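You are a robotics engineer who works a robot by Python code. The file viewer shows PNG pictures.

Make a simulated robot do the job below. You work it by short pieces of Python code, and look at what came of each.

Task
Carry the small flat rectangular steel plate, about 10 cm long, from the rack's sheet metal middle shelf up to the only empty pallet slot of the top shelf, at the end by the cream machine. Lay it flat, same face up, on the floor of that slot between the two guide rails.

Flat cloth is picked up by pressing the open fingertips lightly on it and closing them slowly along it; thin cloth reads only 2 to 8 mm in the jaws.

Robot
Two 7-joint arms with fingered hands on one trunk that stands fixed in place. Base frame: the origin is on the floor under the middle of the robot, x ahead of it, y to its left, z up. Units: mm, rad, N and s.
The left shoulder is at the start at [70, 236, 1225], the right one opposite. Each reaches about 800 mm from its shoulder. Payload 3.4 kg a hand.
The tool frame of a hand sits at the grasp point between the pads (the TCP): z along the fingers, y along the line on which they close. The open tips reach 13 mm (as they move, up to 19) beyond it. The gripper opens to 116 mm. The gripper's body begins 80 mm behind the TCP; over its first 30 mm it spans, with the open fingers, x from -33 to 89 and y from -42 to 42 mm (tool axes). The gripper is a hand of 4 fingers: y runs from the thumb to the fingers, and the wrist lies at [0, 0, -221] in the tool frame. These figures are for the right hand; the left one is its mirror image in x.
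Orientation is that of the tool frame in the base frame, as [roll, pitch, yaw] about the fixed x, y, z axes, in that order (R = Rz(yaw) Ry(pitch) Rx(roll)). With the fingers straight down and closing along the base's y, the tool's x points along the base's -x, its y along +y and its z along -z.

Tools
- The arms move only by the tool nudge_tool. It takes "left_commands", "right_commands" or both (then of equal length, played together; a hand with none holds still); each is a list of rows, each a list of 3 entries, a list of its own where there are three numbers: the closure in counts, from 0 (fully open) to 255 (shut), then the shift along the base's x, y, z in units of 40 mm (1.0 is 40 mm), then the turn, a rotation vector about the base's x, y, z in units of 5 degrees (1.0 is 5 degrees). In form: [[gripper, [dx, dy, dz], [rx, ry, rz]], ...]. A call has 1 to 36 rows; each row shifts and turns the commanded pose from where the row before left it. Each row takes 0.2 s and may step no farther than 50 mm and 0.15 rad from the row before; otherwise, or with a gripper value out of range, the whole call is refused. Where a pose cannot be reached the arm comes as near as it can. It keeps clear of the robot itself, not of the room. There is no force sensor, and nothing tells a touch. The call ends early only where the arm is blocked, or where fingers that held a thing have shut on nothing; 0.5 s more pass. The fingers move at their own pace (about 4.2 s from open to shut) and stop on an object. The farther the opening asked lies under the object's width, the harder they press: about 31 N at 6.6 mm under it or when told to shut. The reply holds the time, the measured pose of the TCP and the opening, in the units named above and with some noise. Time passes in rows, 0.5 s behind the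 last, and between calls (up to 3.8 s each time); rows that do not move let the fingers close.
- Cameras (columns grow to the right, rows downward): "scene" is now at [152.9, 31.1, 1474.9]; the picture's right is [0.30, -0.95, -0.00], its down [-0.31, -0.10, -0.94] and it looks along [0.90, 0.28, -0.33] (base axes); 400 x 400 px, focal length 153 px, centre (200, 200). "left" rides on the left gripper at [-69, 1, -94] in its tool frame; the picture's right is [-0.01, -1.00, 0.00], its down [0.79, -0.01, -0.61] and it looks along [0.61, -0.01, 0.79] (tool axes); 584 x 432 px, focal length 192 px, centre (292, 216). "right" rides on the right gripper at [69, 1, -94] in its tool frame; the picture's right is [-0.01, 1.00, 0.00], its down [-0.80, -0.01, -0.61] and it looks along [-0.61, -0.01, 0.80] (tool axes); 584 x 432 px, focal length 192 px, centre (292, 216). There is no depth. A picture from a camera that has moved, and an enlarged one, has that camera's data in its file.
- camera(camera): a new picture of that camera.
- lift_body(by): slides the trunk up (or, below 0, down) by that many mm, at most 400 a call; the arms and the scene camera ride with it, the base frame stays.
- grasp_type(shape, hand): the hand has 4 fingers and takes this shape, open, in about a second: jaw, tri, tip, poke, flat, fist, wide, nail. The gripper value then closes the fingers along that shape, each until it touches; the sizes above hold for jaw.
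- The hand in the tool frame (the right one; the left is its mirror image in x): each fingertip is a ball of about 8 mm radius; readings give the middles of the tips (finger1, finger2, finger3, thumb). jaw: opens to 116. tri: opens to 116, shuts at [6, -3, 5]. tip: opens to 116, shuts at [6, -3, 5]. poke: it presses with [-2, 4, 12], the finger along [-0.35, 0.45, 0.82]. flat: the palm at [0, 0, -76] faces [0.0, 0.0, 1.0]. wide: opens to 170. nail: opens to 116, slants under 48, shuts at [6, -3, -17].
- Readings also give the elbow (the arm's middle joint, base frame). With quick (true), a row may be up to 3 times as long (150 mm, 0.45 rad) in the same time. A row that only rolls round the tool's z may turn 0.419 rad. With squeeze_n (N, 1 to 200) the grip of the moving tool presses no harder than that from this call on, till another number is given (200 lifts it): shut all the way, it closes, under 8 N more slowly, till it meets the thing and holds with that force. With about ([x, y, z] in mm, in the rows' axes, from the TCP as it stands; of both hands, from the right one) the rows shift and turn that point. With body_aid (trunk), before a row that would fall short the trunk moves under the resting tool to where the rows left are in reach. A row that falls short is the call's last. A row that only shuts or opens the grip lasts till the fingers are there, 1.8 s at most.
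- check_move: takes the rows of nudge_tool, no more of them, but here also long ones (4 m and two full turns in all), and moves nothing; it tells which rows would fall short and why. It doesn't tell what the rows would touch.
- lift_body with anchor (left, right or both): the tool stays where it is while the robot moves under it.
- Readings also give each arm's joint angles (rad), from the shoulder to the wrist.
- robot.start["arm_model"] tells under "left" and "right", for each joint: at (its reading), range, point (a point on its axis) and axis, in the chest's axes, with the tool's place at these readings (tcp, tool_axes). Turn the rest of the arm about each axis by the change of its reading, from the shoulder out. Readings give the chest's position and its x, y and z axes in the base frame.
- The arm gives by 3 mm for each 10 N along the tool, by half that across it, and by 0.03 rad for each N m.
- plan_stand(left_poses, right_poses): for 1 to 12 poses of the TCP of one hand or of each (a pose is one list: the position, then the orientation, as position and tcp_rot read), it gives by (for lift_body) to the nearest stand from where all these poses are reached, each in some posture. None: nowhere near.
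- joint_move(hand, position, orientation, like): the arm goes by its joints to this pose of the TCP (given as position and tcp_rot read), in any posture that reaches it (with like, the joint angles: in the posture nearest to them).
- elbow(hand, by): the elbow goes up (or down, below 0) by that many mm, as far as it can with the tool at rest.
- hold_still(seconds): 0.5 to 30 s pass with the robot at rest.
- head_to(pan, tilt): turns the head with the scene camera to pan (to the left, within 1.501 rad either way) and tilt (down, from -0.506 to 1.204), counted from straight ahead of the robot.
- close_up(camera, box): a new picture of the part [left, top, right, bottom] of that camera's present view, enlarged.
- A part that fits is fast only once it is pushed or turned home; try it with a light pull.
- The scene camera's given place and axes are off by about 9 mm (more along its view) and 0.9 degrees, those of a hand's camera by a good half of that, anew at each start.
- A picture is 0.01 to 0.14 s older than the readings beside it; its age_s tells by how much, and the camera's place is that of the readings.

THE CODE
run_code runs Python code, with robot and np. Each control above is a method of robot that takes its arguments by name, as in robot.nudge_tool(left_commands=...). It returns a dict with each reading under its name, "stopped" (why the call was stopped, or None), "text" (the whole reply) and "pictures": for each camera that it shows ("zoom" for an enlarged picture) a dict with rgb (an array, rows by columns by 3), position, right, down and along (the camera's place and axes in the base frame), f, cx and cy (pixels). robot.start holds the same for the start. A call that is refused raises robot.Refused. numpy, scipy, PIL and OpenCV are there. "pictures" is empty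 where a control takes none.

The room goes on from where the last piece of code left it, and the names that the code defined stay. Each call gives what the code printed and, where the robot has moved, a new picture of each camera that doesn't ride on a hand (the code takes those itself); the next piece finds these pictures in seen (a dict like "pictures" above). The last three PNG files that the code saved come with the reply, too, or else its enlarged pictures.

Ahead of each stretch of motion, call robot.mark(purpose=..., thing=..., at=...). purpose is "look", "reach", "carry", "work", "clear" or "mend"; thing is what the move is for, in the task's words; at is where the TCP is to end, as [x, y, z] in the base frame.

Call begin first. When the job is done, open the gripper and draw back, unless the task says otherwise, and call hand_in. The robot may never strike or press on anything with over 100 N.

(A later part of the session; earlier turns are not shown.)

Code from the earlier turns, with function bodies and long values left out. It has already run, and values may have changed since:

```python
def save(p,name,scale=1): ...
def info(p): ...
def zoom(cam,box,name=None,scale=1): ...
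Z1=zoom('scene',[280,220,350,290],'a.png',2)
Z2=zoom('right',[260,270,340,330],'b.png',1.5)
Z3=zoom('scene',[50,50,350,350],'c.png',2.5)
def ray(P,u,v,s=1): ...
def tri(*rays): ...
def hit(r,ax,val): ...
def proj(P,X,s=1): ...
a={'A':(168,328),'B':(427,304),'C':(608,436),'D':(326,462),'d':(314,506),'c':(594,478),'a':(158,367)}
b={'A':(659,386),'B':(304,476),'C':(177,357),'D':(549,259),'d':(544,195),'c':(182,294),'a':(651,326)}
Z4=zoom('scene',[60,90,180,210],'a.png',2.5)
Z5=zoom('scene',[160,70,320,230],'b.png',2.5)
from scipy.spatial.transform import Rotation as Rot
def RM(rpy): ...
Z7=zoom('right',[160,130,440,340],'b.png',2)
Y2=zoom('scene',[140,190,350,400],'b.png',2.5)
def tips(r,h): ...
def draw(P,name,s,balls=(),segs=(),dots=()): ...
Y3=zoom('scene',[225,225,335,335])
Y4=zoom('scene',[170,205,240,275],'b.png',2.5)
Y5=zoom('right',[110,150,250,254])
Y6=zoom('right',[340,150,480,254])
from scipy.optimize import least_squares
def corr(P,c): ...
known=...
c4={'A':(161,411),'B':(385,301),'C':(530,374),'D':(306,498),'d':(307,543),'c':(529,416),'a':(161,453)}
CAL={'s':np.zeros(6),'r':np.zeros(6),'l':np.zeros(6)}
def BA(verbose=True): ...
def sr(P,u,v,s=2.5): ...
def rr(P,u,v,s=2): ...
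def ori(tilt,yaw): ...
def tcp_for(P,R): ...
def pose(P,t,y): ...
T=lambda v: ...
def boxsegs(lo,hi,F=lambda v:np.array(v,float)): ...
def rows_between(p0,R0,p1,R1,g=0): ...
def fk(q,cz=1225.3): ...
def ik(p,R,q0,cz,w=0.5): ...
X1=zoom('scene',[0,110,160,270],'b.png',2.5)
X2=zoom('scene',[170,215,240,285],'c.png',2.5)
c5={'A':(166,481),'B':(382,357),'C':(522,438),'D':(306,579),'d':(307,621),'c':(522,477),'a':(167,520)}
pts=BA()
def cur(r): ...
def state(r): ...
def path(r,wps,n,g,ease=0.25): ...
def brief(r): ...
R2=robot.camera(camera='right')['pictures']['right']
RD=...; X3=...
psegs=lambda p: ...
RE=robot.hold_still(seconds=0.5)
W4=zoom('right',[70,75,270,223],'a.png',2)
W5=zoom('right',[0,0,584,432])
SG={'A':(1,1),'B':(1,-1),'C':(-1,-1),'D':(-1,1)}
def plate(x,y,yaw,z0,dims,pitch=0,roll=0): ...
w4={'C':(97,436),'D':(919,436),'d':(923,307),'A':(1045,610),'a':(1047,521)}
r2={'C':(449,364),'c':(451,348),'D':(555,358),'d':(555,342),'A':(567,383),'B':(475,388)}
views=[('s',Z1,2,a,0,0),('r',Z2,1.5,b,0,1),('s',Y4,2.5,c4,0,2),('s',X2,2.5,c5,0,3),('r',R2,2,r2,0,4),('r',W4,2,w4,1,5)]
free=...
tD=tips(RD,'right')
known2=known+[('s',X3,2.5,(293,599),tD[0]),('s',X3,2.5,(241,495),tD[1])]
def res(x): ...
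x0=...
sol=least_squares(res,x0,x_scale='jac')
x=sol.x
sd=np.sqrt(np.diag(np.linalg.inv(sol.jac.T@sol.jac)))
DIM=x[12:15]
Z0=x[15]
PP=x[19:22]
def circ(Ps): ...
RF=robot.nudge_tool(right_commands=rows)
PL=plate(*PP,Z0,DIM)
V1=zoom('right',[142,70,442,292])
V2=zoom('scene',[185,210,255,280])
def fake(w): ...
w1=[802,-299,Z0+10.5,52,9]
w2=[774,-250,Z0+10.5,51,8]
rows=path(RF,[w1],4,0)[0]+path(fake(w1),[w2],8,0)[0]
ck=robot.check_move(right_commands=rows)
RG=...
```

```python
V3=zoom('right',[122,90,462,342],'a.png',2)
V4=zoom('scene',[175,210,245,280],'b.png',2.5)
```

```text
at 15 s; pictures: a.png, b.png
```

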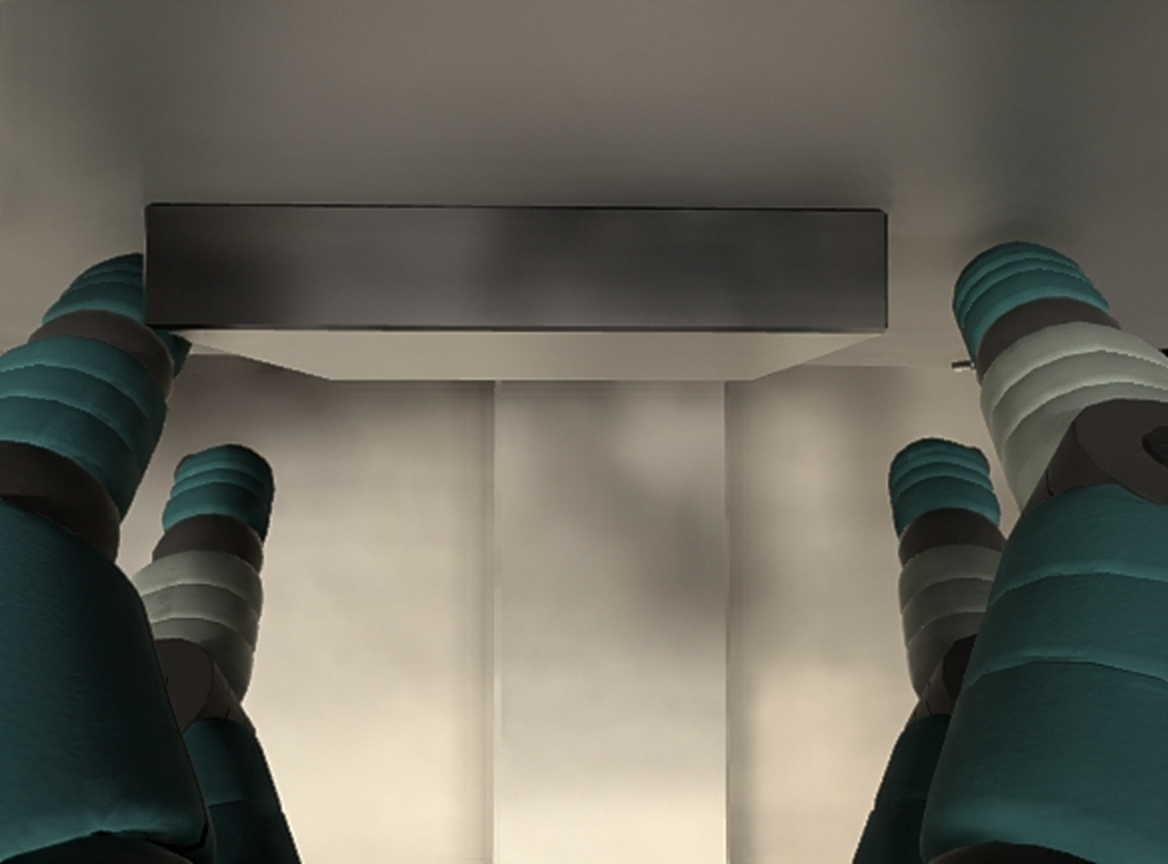

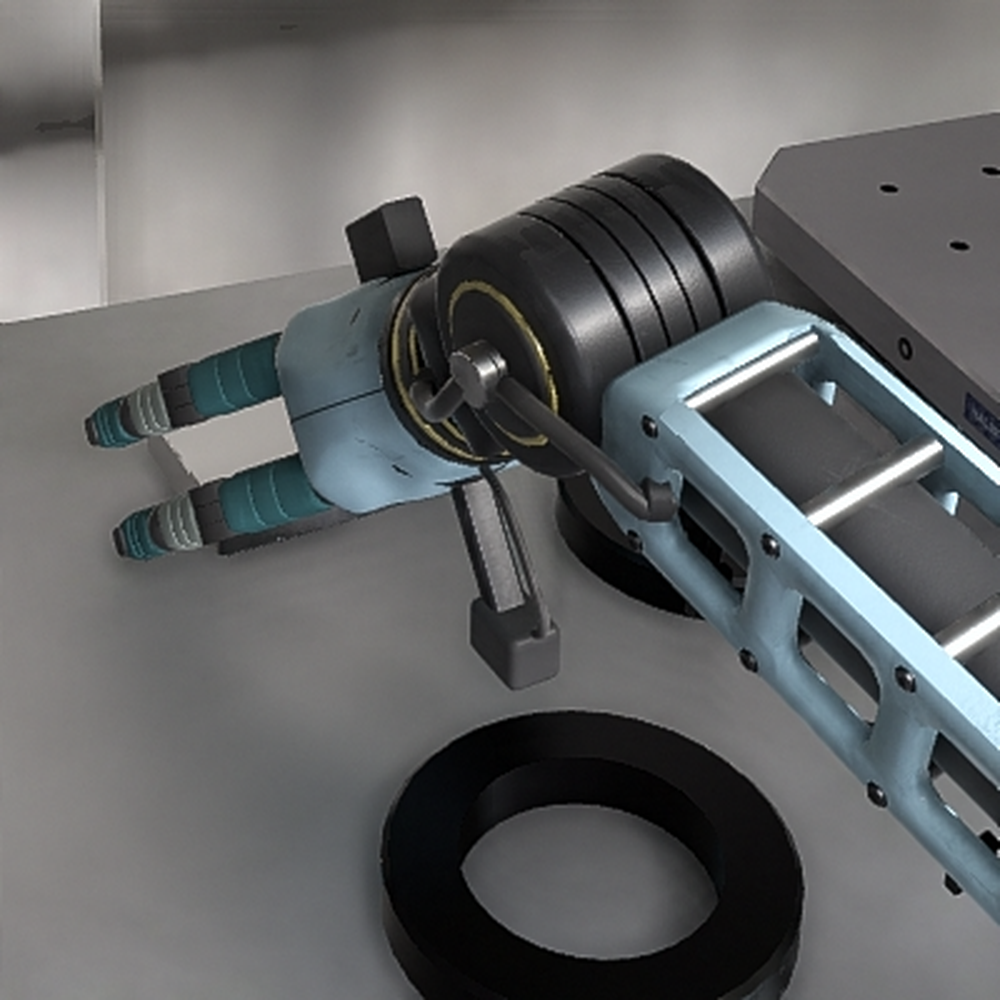

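```python
def fitplate(P,cam,s,o,x0,full=True):
    Q=corr(P,CAL[cam])
    def res(x):
        PL=plate(x[0],x[1],x[2],x[3],DIM,*(x[4:6] if full else (0,0)))
        return np.concatenate([proj(Q,PL[k],s)-o[k] for k in o]+[1e-3*x[4:6]])
    so=least_squares(res,np.array(x0,float));return so.x,np.sqrt(np.mean(so.fun**2))
v3={'c':(144,203),'C':(144,328),'d':(888,209),'D':(887,332),'B':(329,379),'A':(756,380)}
for full in (True,False): print(fitplate(V3,'r',2,v3,[795,-257,8,Z0,0,0],full))
v1={'C':(151,296),'D':(1047,170),'A':(933,366),'B':(417,409)}
print(fitplate(V1,'r',2,v1,[804,-297,25,Z0,0,0],False))
print(tips(RG,'right'));print(hit(sr(V4,222,555),2,Z0),hit(sr(V4,149,455),2,Z0))
p,R=cur(RG);print(R.inv().apply(V3['position']-p),R.inv().apply(V3['along']));p,R=cur(RF);print(R.inv().apply(V1['position']-p),R.inv().apply(V1['along']))
print(robot.camera(camera='right').keys())
```

```text
(array([ 796.53, -257.8 ,    6.53, 1087.57,   -0.22,   -0.04]), np.float64(1.2174179329464183))
(array([ 796.51, -257.8 ,    6.57, 1087.49,    0.  ,    0.  ]), np.float64(1.2771393050224955))
(array([ 804.23, -296.9 ,   25.44, 1087.25,    0.  ,    0.  ]), np.float64(0.9998215027178453))
[array([ 764.2 , -185.59, 1097.45]), array([ 787.67, -182.96, 1127.49]), array([ 806.62, -312.98, 1128.9 ]), array([ 781.97, -316.37, 1100.15])]
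[ 758.88 -212.98 1086.7 ] [ 822.03 -204.37 1086.7 ]
[ 69.4   -0.41 -94.38] [-0.61 -0.    0.8 ]
[ 69.98   0.93 -94.28] [-0.61 -0.    0.79]
dict_keys(['stopped', 'text', 'taken', 'pictures'])
at 15 s; pictures: none, as the robot has not moved
```

```python
w3=[799.5,-257.5,1096.3,51,6.5]
rows,S=path(fake(w2),[[778,-257,1097.2,51,7.3],w3],5,0)
ck=robot.check_move(right_commands=rows);print(ck['text'])
if 'short' not in ck['text']:
    robot.mark(purpose='reach',thing='steel plate',at=pose(w3[:3],*w3[3:])[:3])
    RH=robot.nudge_tool(right_commands=rows);brief(RH);print(tips(RH,'right'))
    V5=zoom('right',[102,80,482,361],'a.png',2)
```

```text
every row is in reach
right fingertips at the last pose, as now bent (base frame): [[792.0, -192.0, 1097.0], [816.0, -189.0, 1127.0], [830.0, -321.0, 1127.0], [806.0, -323.0, 1098.0]]
stopped None t 16.5 state [ 800.24 -257.34 1095.95   51.22    6.48] rot [3.141, 0.894, -3.029] open 115.8 
q [1.241, 0.298, -0.738, 0.628, -2.381, 0.798, 1.613] elbow [327.5, -295.1, 1238.4] chest [4.1, 0.0, 1305.0] left [402.8, 235.0, 1474.0] 
tips [[19.6, 66.2, 4.6], [-18.6, 65.3, 4.2], [-19.3, -66.1, 5.0], [18.7, -65.8, 3.6]]
[array([ 792.5 , -191.2 , 1096.16]), array([ 816.06, -189.44, 1126.19]), array([ 831.94, -319.88, 1126.19]), array([ 807.17, -322.38, 1097.44])]
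at 16 s; pictures: scene, a.png
```

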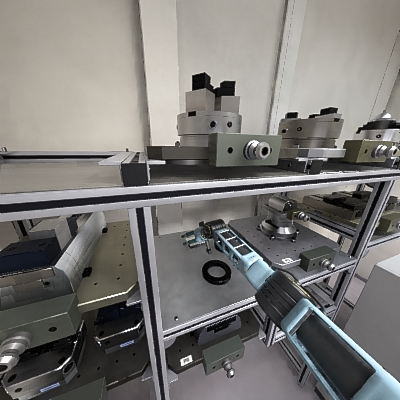

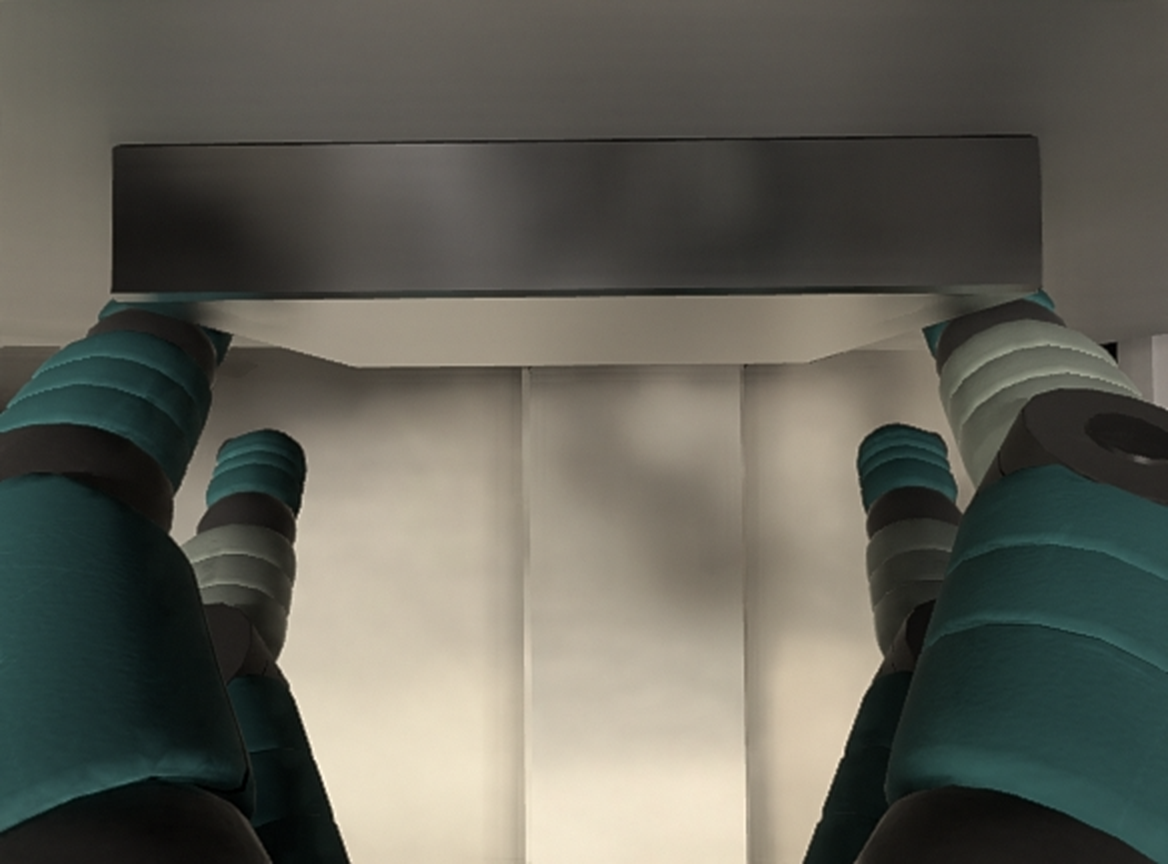

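```python
v5={'c':(113,145),'C':(111,299),'d':(1039,133),'D':(1043,291),'B':(355,367),'A':(806,363)}
print(fitplate(V5,'r',2,v5,[795,-257,8,Z0,0,0]))
robot.mark(purpose='reach',thing='steel plate',at=RH['right_position'])
G=95
RI=robot.nudge_tool(right_commands=[[G,[0,0,0],[0,0,0]]]);brief(RI);print(tips(RI,'right'))
```

```text
(array([ 796.95, -256.65,    5.84, 1086.71,   -0.34,   -0.12]), np.float64(1.767770574508395))
stopped None t 18.8 state [ 800.64 -257.86 1096.15   51.22    6.38] rot [-3.14, 0.894, -3.029] open 65.3 
q [1.239, 0.302, -0.74, 0.637, -2.384, 0.801, 1.618] elbow [328.1, -296.9, 1237.5] chest [6.2, -0.6, 1304.6] left [403.0, 235.9, 1473.8] 
tips [[19.7, 55.5, 5.2], [-18.6, 7.3, 1.1], [-18.9, -6.9, 0.9], [19.1, -54.5, 3.9]]
[array([ 794.6 , -202.28, 1095.83]), array([ 820.62, -247.84, 1128.3 ]), array([ 822.23, -261.95, 1128.68]), array([ 806.19, -311.67, 1097.22])]
at 19 s; pictures: scene
```

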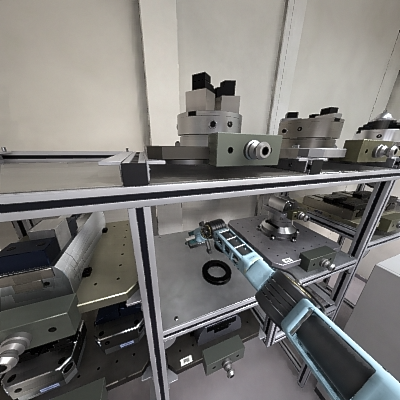

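```python
V6=zoom('right',[102,80,482,361],'a.png',2)
V7=zoom('scene',[175,210,242,277],'b.png',2.5)
```

```text
at 19 s; pictures: a.png, b.png
```

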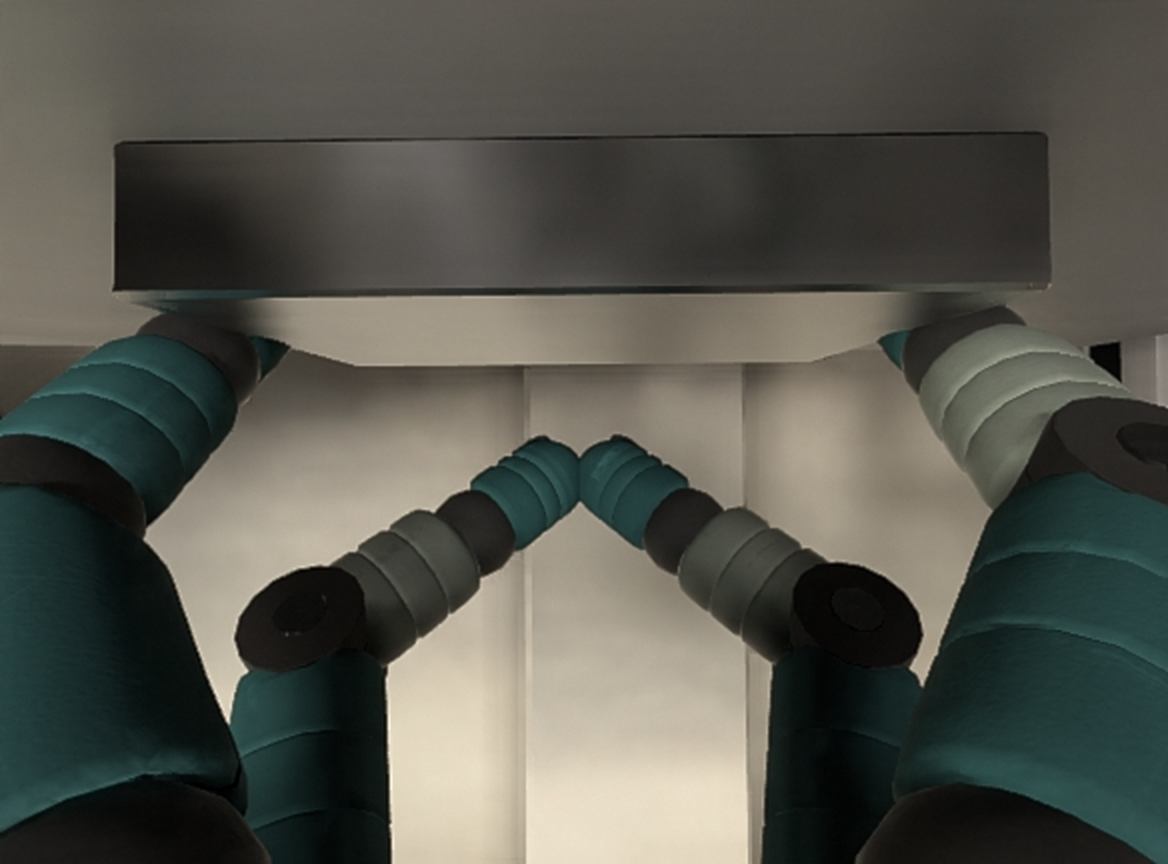

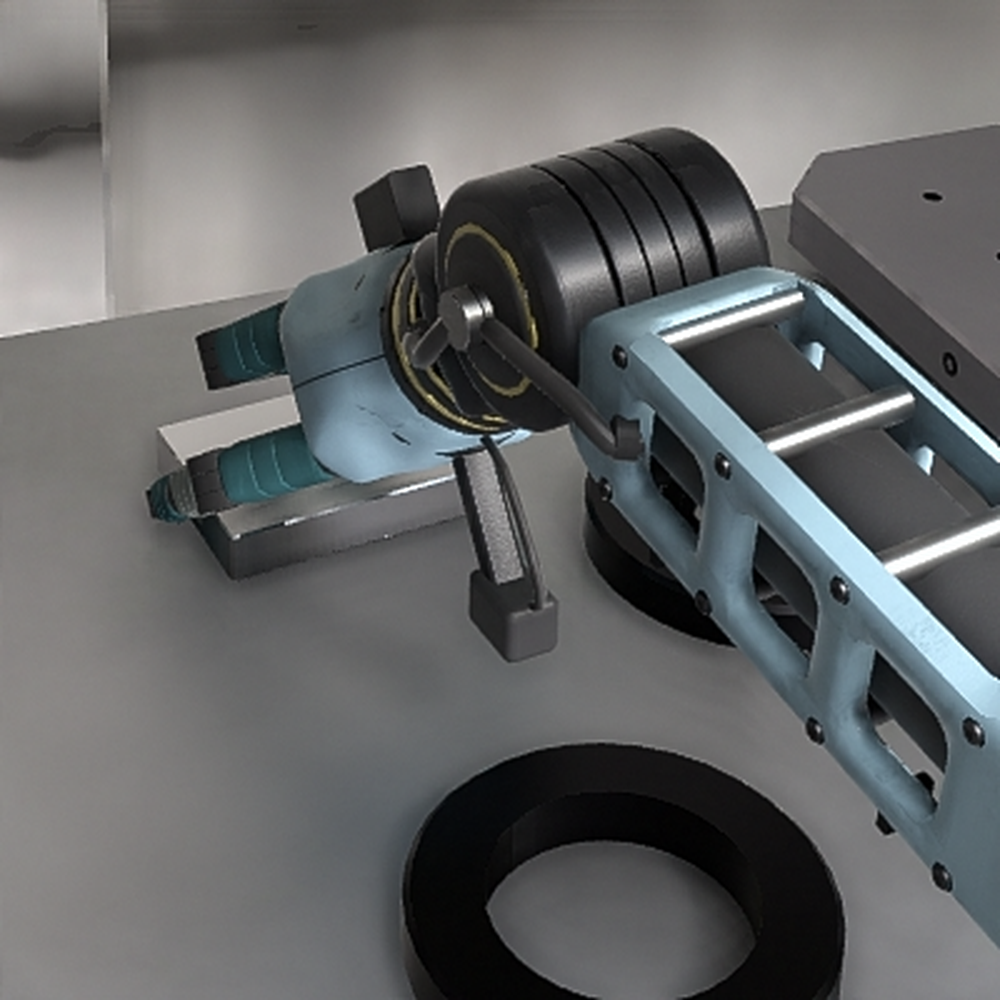

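```python
G=255
robot.mark(purpose='carry',thing='steel plate',at=pose([585,160,1496],51,33)[:3])
w4_=[775,-250,1124,51,6.5]
rows,S=path(fake(w3),[[796,-257,1110,51,6.5],w4_],7,G)
RJ=robot.nudge_tool(right_commands=rows);brief(RJ);print(tips(RJ,'right'))
V8=zoom('right',[102,80,482,361],'a.png',2)
V9=zoom('scene',[175,210,242,277],'b.png',2.5)
```

```text
stopped None t 21.6 state [ 774.58 -251.14 1123.63   51.34    6.48] rot [3.141, 0.896, -3.029] open 64.3 
q [1.159, 0.431, -0.744, 0.981, -2.436, 0.953, 1.784] elbow [314.7, -330.3, 1221.1] chest [5.3, -1.2, 1305.3] left [405.4, 235.0, 1474.8] 
tips [[19.7, 55.5, 5.2], [-19.6, 6.0, 0.9], [-18.8, -5.9, 0.5], [19.0, -53.4, 4.3]]
[array([ 768.44, -195.58, 1123.39]), array([ 795.09, -242.38, 1156.74]), array([ 795.62, -254.3 , 1156.37]), array([ 780.47, -303.81, 1124.46])]
at 22 s; pictures: scene, a.png, b.png
```

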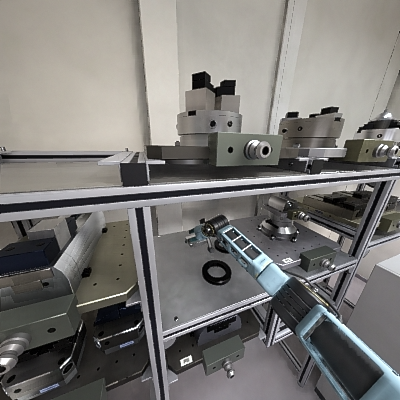

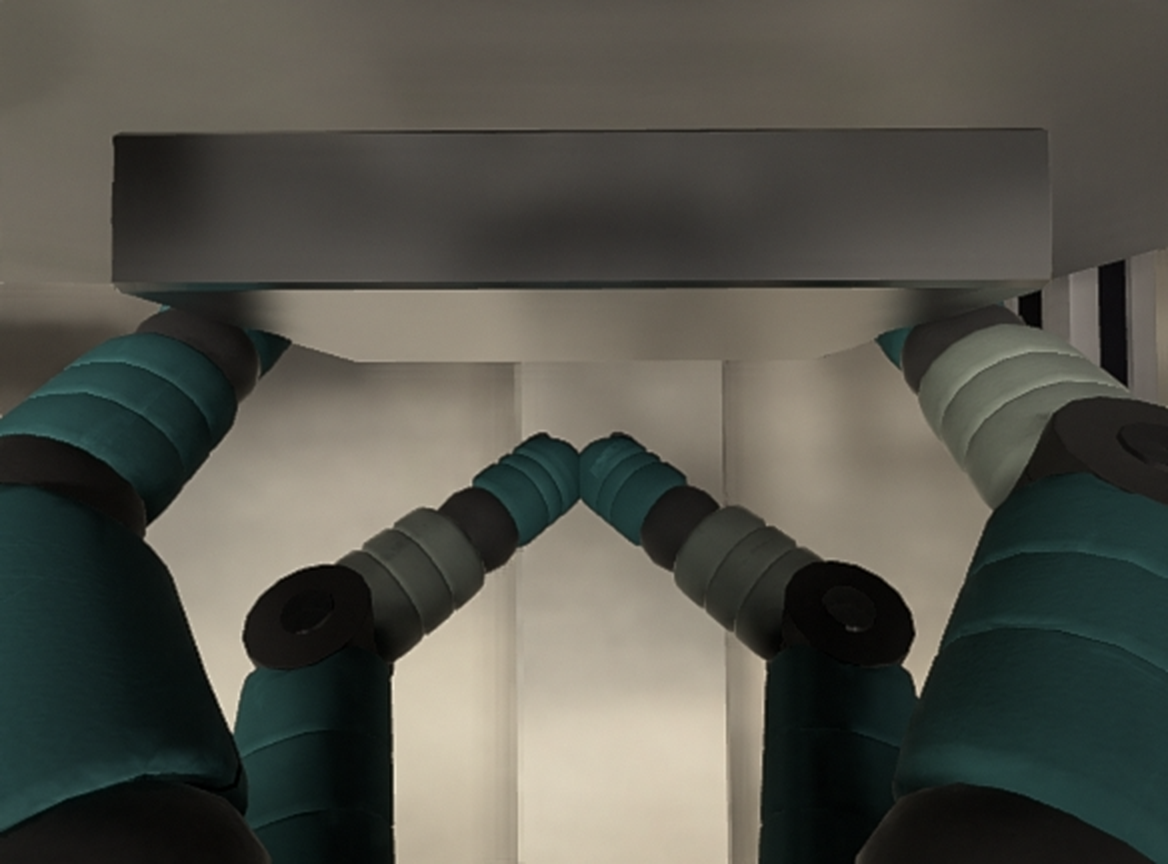

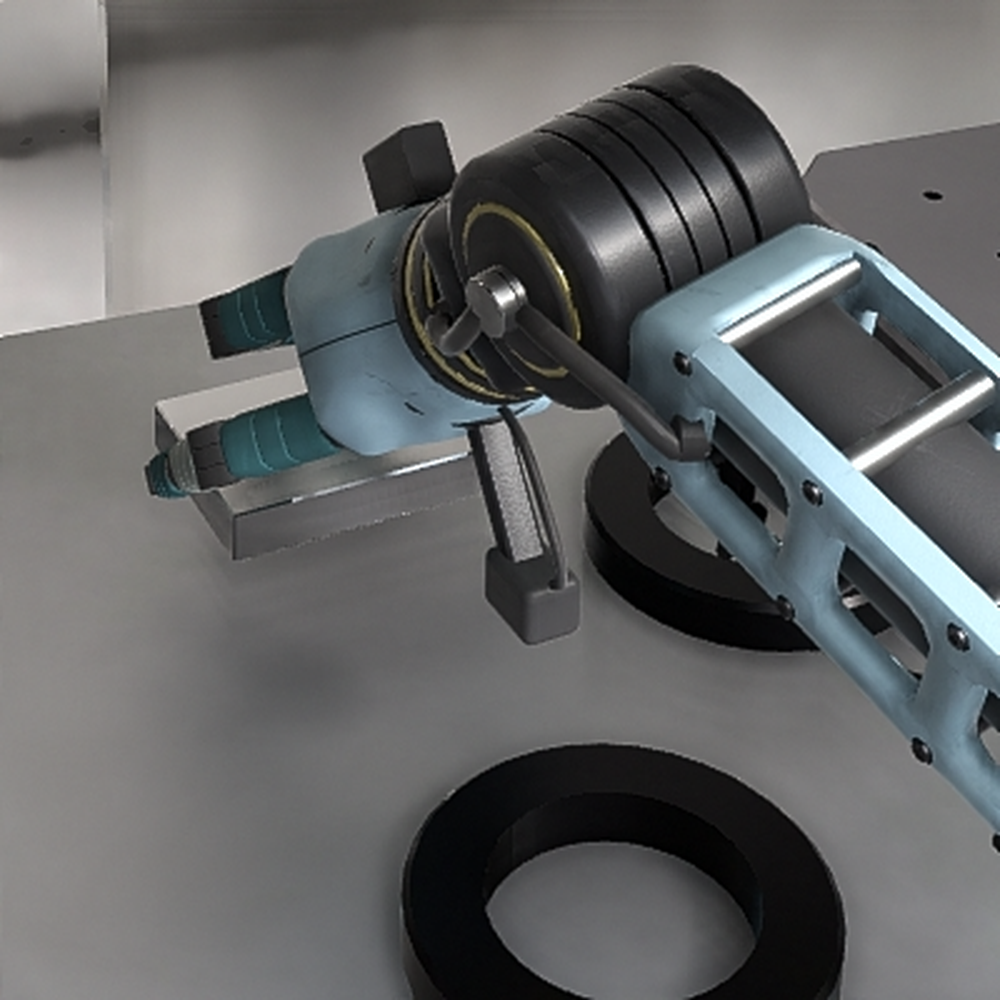

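```python
v8={'c':(113,133),'C':(111,287),'d':(1047,127),'D':(1051,284),'B':(357,362),'A':(810,360)}
print(fitplate(V8,'r',2,v8,[775,-250,8,1115,0,0]))
OB={'top':([449,-1500,1441],[930,440,1487]),'rail':([449,-76,1487],[930,32,1526]),'pallet':([465,-450,1526],[900,-44,1562]),'block':([432,-322,1503],[490,-168,1575]),'stud':([392,-264,1518],[434,-228,1558]),'post':([449,-42,0],[492,-2,1441]),'mid':([445,-1500,1040],[930,-42,1103]),'lblock':([392,110,1180],[490,275,1300]),'lbay':([449,-2,1150],[930,440,1290])}
def spheres(w):
    R=ori(w[3],w[4]);p=tcp_for(w[:3],R);L=[]
    for v,r in [([19,55,5],9),([19,-55,5],9),([19,62,-38],14),([19,-62,-38],14),([-19,0,1],16),([-19,38,-35],14),([-19,-38,-35],14),([0,15,-100],42),([0,-15,-100],42),([80,0,-108],18),([-50,0,-130],24),([0,0,-160],42),([0,0,-221],68)]: L.append((p+R.apply(v),r))
    h=np.array([np.cos(np.radians(w[4])),np.sin(np.radians(w[4]))]);c=w[:2]-4*h
    for X in plate(c[0],c[1],w[4],w[2]-9.5,DIM).values(): L.append((X,0))
    return L
def clear(S,cz,skip=()):
    O=dict(OB);dz=cz-1305;O['lefthand']=([368,156,1461+dz],[438,314,1750+dz]);O['head']=([-60,-110,1430+dz],[172,110,1680+dz]);O['chest']=([-100,-170,900+dz],[160,170,1400+dz])
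    out={}
    for n,(lo,hi) in O.items():
        if n in skip: continue
        d=[min(np.linalg.norm(np.maximum(0,np.maximum(np.array(lo)-X,X-np.array(hi))))-r for X,r in spheres(w)) for w in S];out[n]=(round(min(d)),int(np.argmin(d)))
    ws=[np.linalg.norm(spheres(w)[12][0]-[73,-237,cz]) for w in S];out['wrist']=(round(min(ws)),round(max(ws)))
    return out
w5=[358,-45,1445,51,50]
rows,S=path(fake(w4_),[[630,-222,1158,51,13],[485,-192,1228,51,25],[398,-140,1322,51,41],[362,-85,1395,51,48],w5],26,G,0.2)
print(clear(S,1305),max(np.linalg.norm(r[1])*40 for r in rows))
print(robot.check_move(right_commands=rows)['text'])
rows2,S2=path(fake([358,-45,1574,51,50]),[[470,22,1574,51,42],[555,100,1555,51,35],[592,150,1520,51,32]],15,G)
print(clear(S2,1434));print(clear(np.array([[592,150,1496,51,32.]]),1434))
```

```text
(array([ 772.81, -251.31,    5.96, 1114.4 ,   -0.62,    0.21]), np.float64(1.2800046955142481))
{'top': (34, 23), 'rail': (49, 25), 'pallet': (72, 25), 'block': (66, 23), 'stud': (55, 17), 'post': (36, 25), 'mid': (12, 0), 'lblock': (170, 21), 'lbay': (104, 17), 'lefthand': (150, 25), 'head': (32, 25), 'chest': (91, 17), 'wrist': (259, 536)} 29.316110216159714
every row is in reach
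right fingertips at the last pose, as now bent (base frame): [[314.0, -9.0, 1446.0], [366.0, -25.0, 1478.0], [375.0, -33.0, 1478.0], [397.0, -80.0, 1447.0]]
{'top': (24, 14), 'rail': (20, 10), 'pallet': (2, 5), 'block': (64, 1), 'stud': (114, 0), 'post': (116, 13), 'mid': (428, 14), 'lblock': (215, 14), 'lbay': (220, 14), 'lefthand': (25, 14), 'head': (35, 0), 'chest': (122, 0), 'wrist': (357, 543)}
{'top': (0, 0), 'rail': (34, 0), 'pallet': (74, 0), 'block': (177, 0), 'stud': (240, 0), 'post': (99, 0), 'mid': (405, 0), 'lblock': (192, 0), 'lbay': (196, 0), 'lefthand': (25, 0), 'head': (213, 0), 'chest': (251, 0), 'wrist': (532, 532)}
at 22 s; pictures: scene
```

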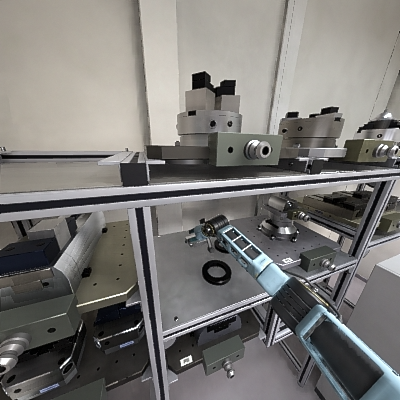

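```python
w5=[360,-28,1452,51,50]
rows,S=path(fake(w4_),[[630,-222,1158,51,13],[485,-192,1228,51,25],[398,-140,1322,51,41],[363,-80,1395,51,48],w5],27,G,0.2)
print(clear(S,1305));ck=robot.check_move(right_commands=rows);print(ck['text'])
if 'short' not in ck['text']:
    robot.mark(purpose='carry',thing='steel plate',at=pose([592,150,1496],51,32)[:3])
    RK=robot.nudge_tool(right_commands=rows);brief(RK)
    U1=zoom('right',[102,80,482,361],'a.png',2)
```

```text
{'top': (32, 24), 'rail': (43, 26), 'pallet': (69, 26), 'block': (67, 17), 'stud': (55, 17), 'post': (32, 25), 'mid': (12, 0), 'lblock': (165, 22), 'lbay': (103, 17), 'lefthand': (132, 26), 'head': (25, 26), 'chest': (91, 17), 'wrist': (259, 536)}
every row is in reach
right fingertips at the last pose, as now bent (base frame): [[316.0, 8.0, 1453.0], [368.0, -8.0, 1485.0], [377.0, -16.0, 1485.0], [399.0, -63.0, 1453.0]]
stopped None t 28.6 state [ 359.14  -29.45 1452.16   51.17   49.43] rot [3.135, 0.893, -2.284] open 64.3 
q [1.815, 0.503, -0.642, 1.988, -1.51, 1.733, 2.279] elbow [306.6, -350.8, 1384.8] chest [3.3, 0.8, 1304.6] left [403.4, 235.8, 1473.1] 
tips [[19.7, 55.5, 5.2], [-19.6, 6.0, 0.9], [-18.8, -5.9, 0.5], [19.0, -53.4, 4.3]]
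at 29 s; pictures: scene, a.png
```

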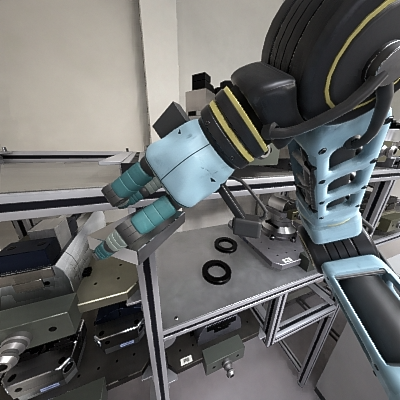

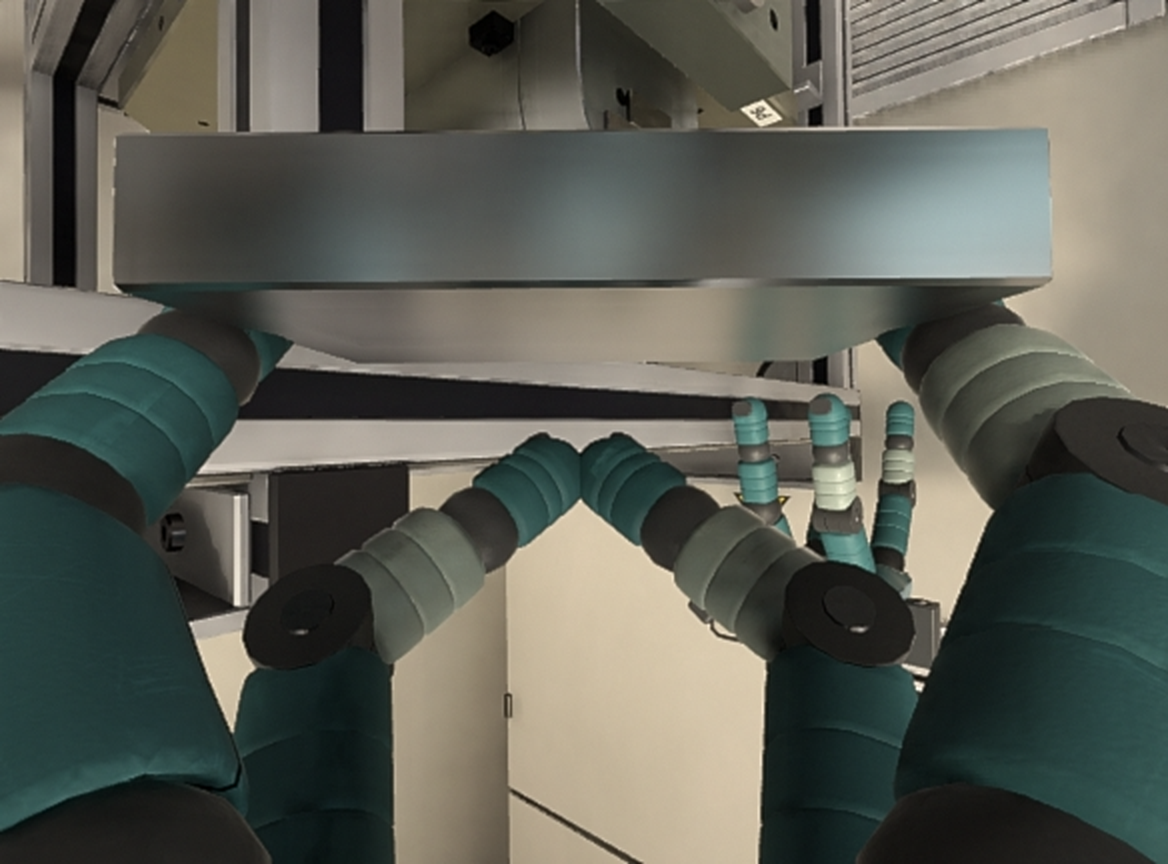

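```python
robot.mark(purpose='carry',thing='steel plate',at=pose([592,150,1496],51,32)[:3])
RL=robot.lift_body(by=128);brief(RL)
robot.mark(purpose='look',thing='empty pallet slot of the top shelf',at=RL['right_position'])
RM_=robot.head_to(pan=0.3,tilt=0.4);brief(RM_)
U2=zoom('scene',[50,80,350,380],'a.png',2.5)
U3=zoom('right',[0,0,584,432],'b.png',2)
```

```text
stopped None t 30.8 state [ 359.34  -29.35 1580.16   51.17   49.43] rot [3.135, 0.893, -2.284] open 63.9 
q [1.813, 0.503, -0.642, 1.99, -1.51, 1.735, 2.279] elbow [304.8, -351.8, 1514.8] chest [3.6, 0.6, 1432.0] left [404.0, 236.0, 1601.1] 
tips [[19.7, 55.5, 5.2], [-19.6, 6.0, 0.9], [-18.8, -5.9, 0.5], [19.0, -53.4, 4.3]]
stopped None t 32.2 state [ 358.94  -29.35 1580.56   51.17   49.43] rot [3.135, 0.893, -2.284] open 63.9 
q [1.815, 0.503, -0.642, 1.988, -1.51, 1.735, 2.279] elbow [302.3, -351.3, 1514.3] chest [3.4, 0.6, 1432.1] left [403.7, 235.9, 1601.5] 
tips [[19.7, 55.5, 5.2], [-19.6, 6.0, 0.9], [-18.8, -5.9, 0.5], [19.0, -53.4, 4.3]]
at 32 s; pictures: scene, a.png, b.png
```

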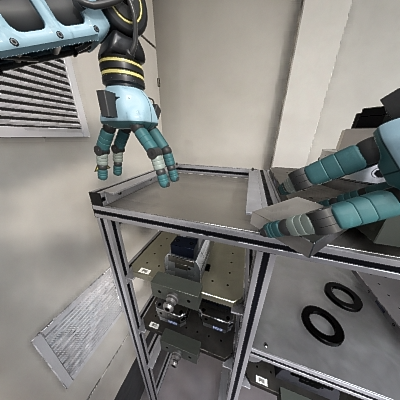

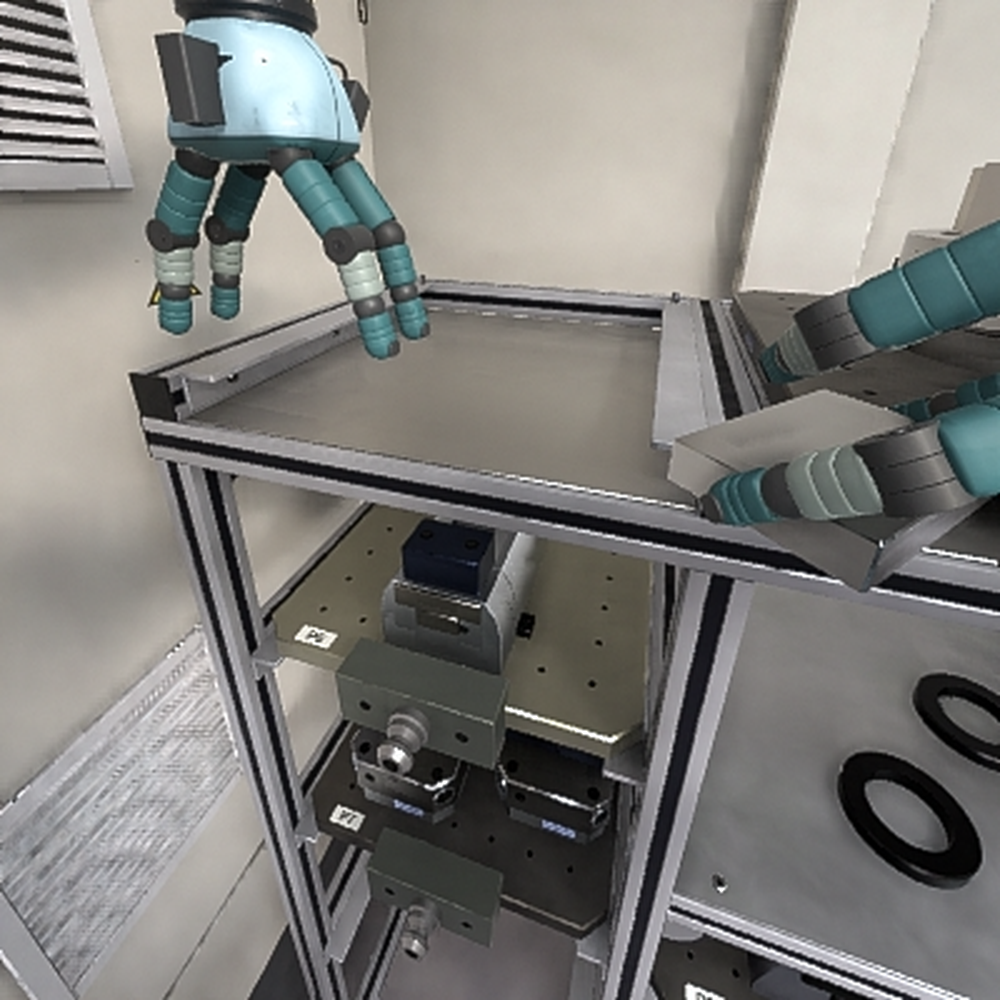

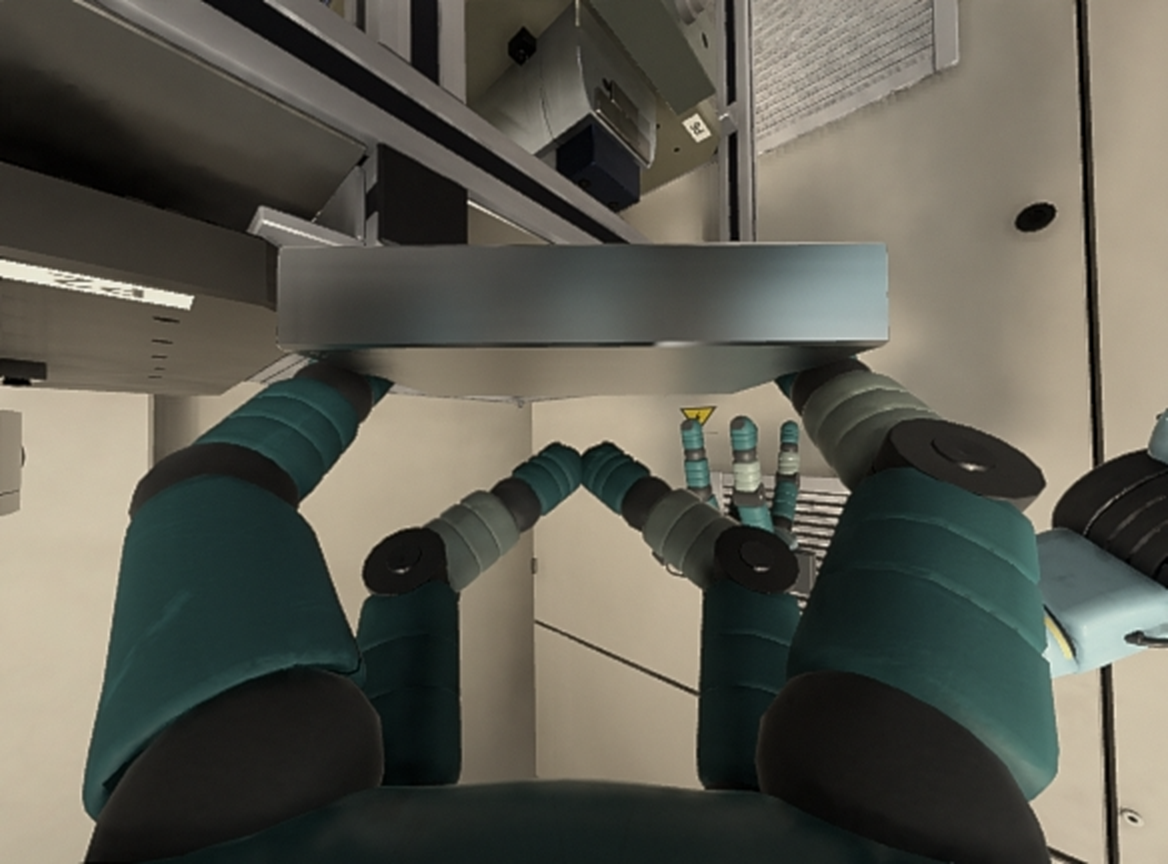

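```python
print(tri(rr(U1,270,474),rr(U3,378,144)),tri(rr(U1,409,465),rr(U3,466,186)))
print(tri(sr(Z5,623,268),sr(X1,617,325),sr(U2,652,441)))
print(tri(sr(Z4,118,413),sr(U2,142,418)),tri(sr(Z4,326,251),sr(U2,212,378)))
print('beam top',hit(sr(Z5,730,438),0,451),'sheet top',hit(sr(Z5,600,427),0,456))
print('sheet edge',hit(sr(U2,600,492),2,1485),hit(rr(U3,500,217),2,1485))
w6=[594,150,1503,51,32]
rows2,S2=path(RM_,[[468,32,1582,51,42],[552,104,1560,51,35],[589,145,1526,51,32],w6],17,G)
print(clear(S2,1432));print(robot.check_move(right_commands=rows2+[[G,[0,0,-0.3],[0,0,0]]])['text'])
```

```text
(array([ 451.43,  -43.38, 1485.2 ]), [np.float64(0.09874027544968968), np.float64(0.09874027544976821)]) (array([ 448.44,   -5.91, 1484.87]), [np.float64(0.35526270833940476), np.float64(0.3552627083395691)])
(array([ 461.58,   31.1 , 1525.24]), [np.float64(0.5990489032629144), np.float64(0.5607191734953454), np.float64(0.4647217560587889)])
(array([ 447.48,  442.08, 1482.59]), [np.float64(0.6123331301077164), np.float64(0.6123331301077016)]) (array([ 459.71,  369.22, 1523.92]), [np.float64(0.137745879451971), np.float64(0.1377458794519828)])
beam top [ 451.      0.57 1484.  ] sheet top [ 456.     32.36 1486.79]
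sheet edge [ 457.31   58.36 1485.  ] [ 457.25   19.16 1485.  ]
{'top': (6, 16), 'rail': (27, 11), 'pallet': (13, 5), 'block': (79, 1), 'stud': (131, 0), 'post': (103, 16), 'mid': (412, 16), 'lblock': (199, 16), 'lbay': (204, 16), 'lefthand': (26, 16), 'head': (26, 0), 'chest': (126, 0), 'wrist': (367, 541)}
every row is in reach
right fingertips at the last pose, as now bent (base frame): [[564.0, 198.0, 1492.0], [608.0, 167.0, 1524.0], [615.0, 157.0, 1524.0], [622.0, 105.0, 1493.0]]
at 32 s; pictures: scene
```

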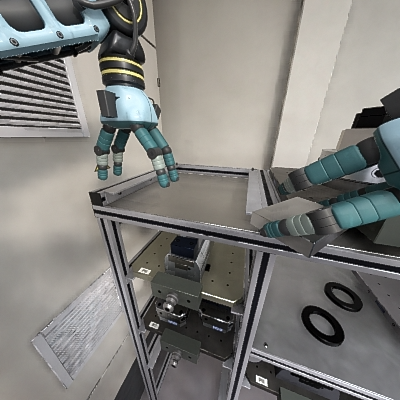

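```python
w6=[594,150,1500,51,32]
rows2,S2=path(RM_,[[468,32,1582,51,42],[552,104,1560,51,35],[589,145,1526,51,32],w6],17,G)
rows2+=[[G,[0,0,-2/40],[0,0,0]]]*2
robot.mark(purpose='carry',thing='steel plate',at=pose([594,150,1496],51,32)[:3])
RN=robot.nudge_tool(right_commands=rows2);brief(RN);print(tips(RN,'right'))
U4=zoom('right',[102,80,482,361],'a.png',2)
U5=zoom('scene',[165,160,245,240],'b.png',2.5)
```

```text
stopped None t 36.6 state [ 593.31  153.08 1497.95   51.22   32.39] rot [-3.136, 0.894, -2.572] open 64.1 
q [1.843, -0.119, -1.141, 1.019, -2.044, 1.295, 2.154] elbow [326.1, -179.2, 1515.3] chest [6.0, 1.9, 1432.3] left [402.3, 237.3, 1600.1] 
tips [[19.7, 55.5, 5.2], [-19.6, 6.0, 0.9], [-18.8, -5.9, 0.5], [19.0, -53.4, 4.3]]
[array([ 563.51,  200.38, 1497.49]), array([ 607.92,  170.06, 1531.  ]), array([ 613.61,  159.58, 1530.66]), array([ 621.62,  108.28, 1498.98])]
at 37 s; pictures: scene, a.png, b.png
```

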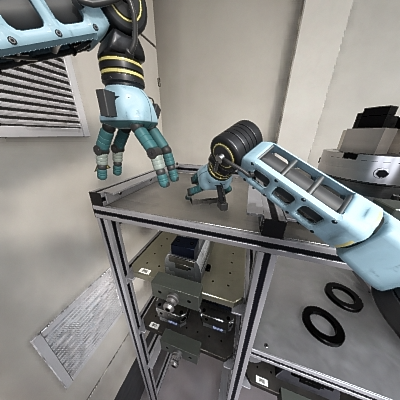

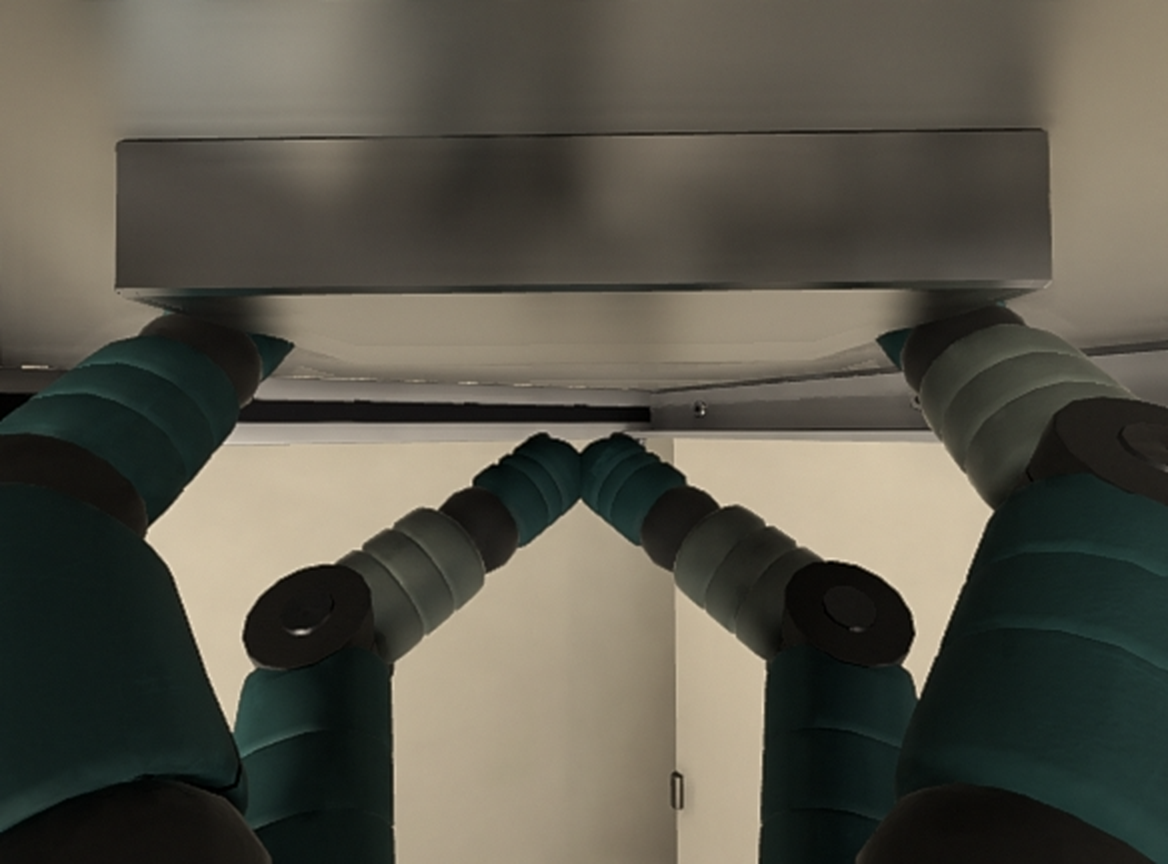

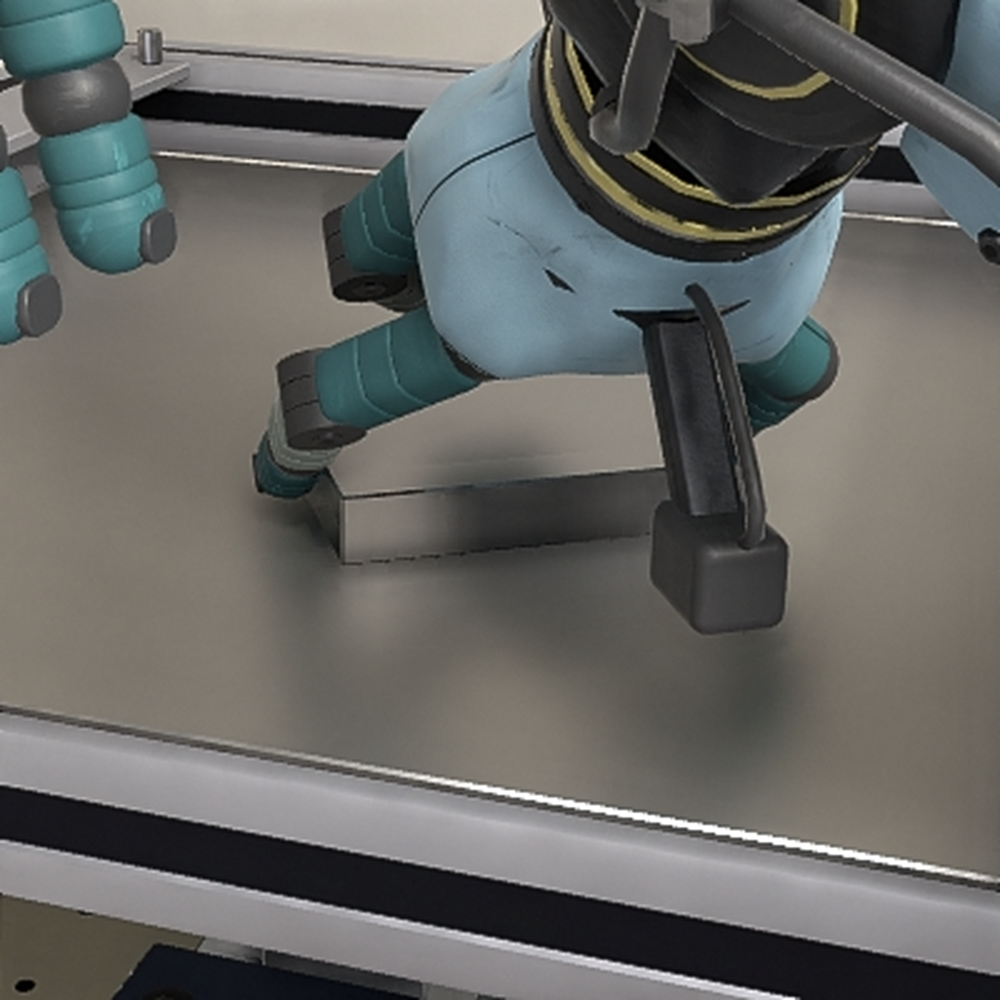

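```python
w7=[440,25,1600,51,38]
robot.mark(purpose='clear',thing='steel plate',at=pose(w7[:3],*w7[3:])[:3])
RO=robot.nudge_tool(right_commands=[[0,[0,0,0],[0,0,0]]]);brief(RO)
ft=RO['right_fingertips']
if ft[0][1]>61 and ft[3][1]<-61:
    rows,S=path(RO,[[582,144,1528,51,32],[540,104,1570,51,34],w7],12,0)
    print(clear(S,1432));ck=robot.check_move(right_commands=rows);print(ck['text'])
    if 'short' not in ck['text']:
        RP=robot.nudge_tool(right_commands=rows);brief(RP)
U6=zoom('right',[0,0,584,432],'a.png',2)
U7=zoom('scene',[80,120,300,340],'b.png',2.5)
```

```text
stopped None t 38.8 state [ 593.79  150.13 1496.67   51.11   32.37] rot [-3.133, 0.892, -2.57] open 114.8 
q [1.843, -0.117, -1.14, 1.014, -2.04, 1.297, 2.145] elbow [326.1, -179.2, 1515.3] chest [3.7, 1.8, 1432.2] left [402.4, 238.9, 1602.1] 
tips [[19.3, 68.2, 3.9], [-18.9, 66.1, 4.1], [-19.4, -65.4, 4.1], [18.5, -65.8, 4.4]]
{'top': (7, 0), 'rail': (33, 0), 'pallet': (35, 9), 'block': (121, 11), 'stud': (177, 11), 'post': (103, 0), 'mid': (412, 0), 'lblock': (199, 0), 'lbay': (204, 0), 'lefthand': (27, 0), 'head': (71, 11), 'chest': (187, 11), 'wrist': (434, 537)}
every row is in reach
right fingertips at the last pose, as now bent (base frame): [[398.0, 78.0, 1601.0], [418.0, 92.0, 1631.0], [500.0, -12.0, 1630.0], [480.0, -27.0, 1601.0]]
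stopped None t 41.6 state [ 441.26   21.52 1599.88   51.05   37.98] rot [-3.138, 0.891, -2.476] open 114.8 
q [1.929, 0.293, -0.841, 1.653, -1.766, 1.705, 2.276] elbow [312.0, -295.2, 1543.3] chest [3.9, 1.5, 1431.4] left [402.7, 238.4, 1602.1] 
tips [[19.3, 68.2, 3.9], [-18.9, 66.1, 4.1], [-19.4, -65.4, 4.1], [18.5, -65.8, 4.4]]
at 42 s; pictures: scene, a.png, b.png
```

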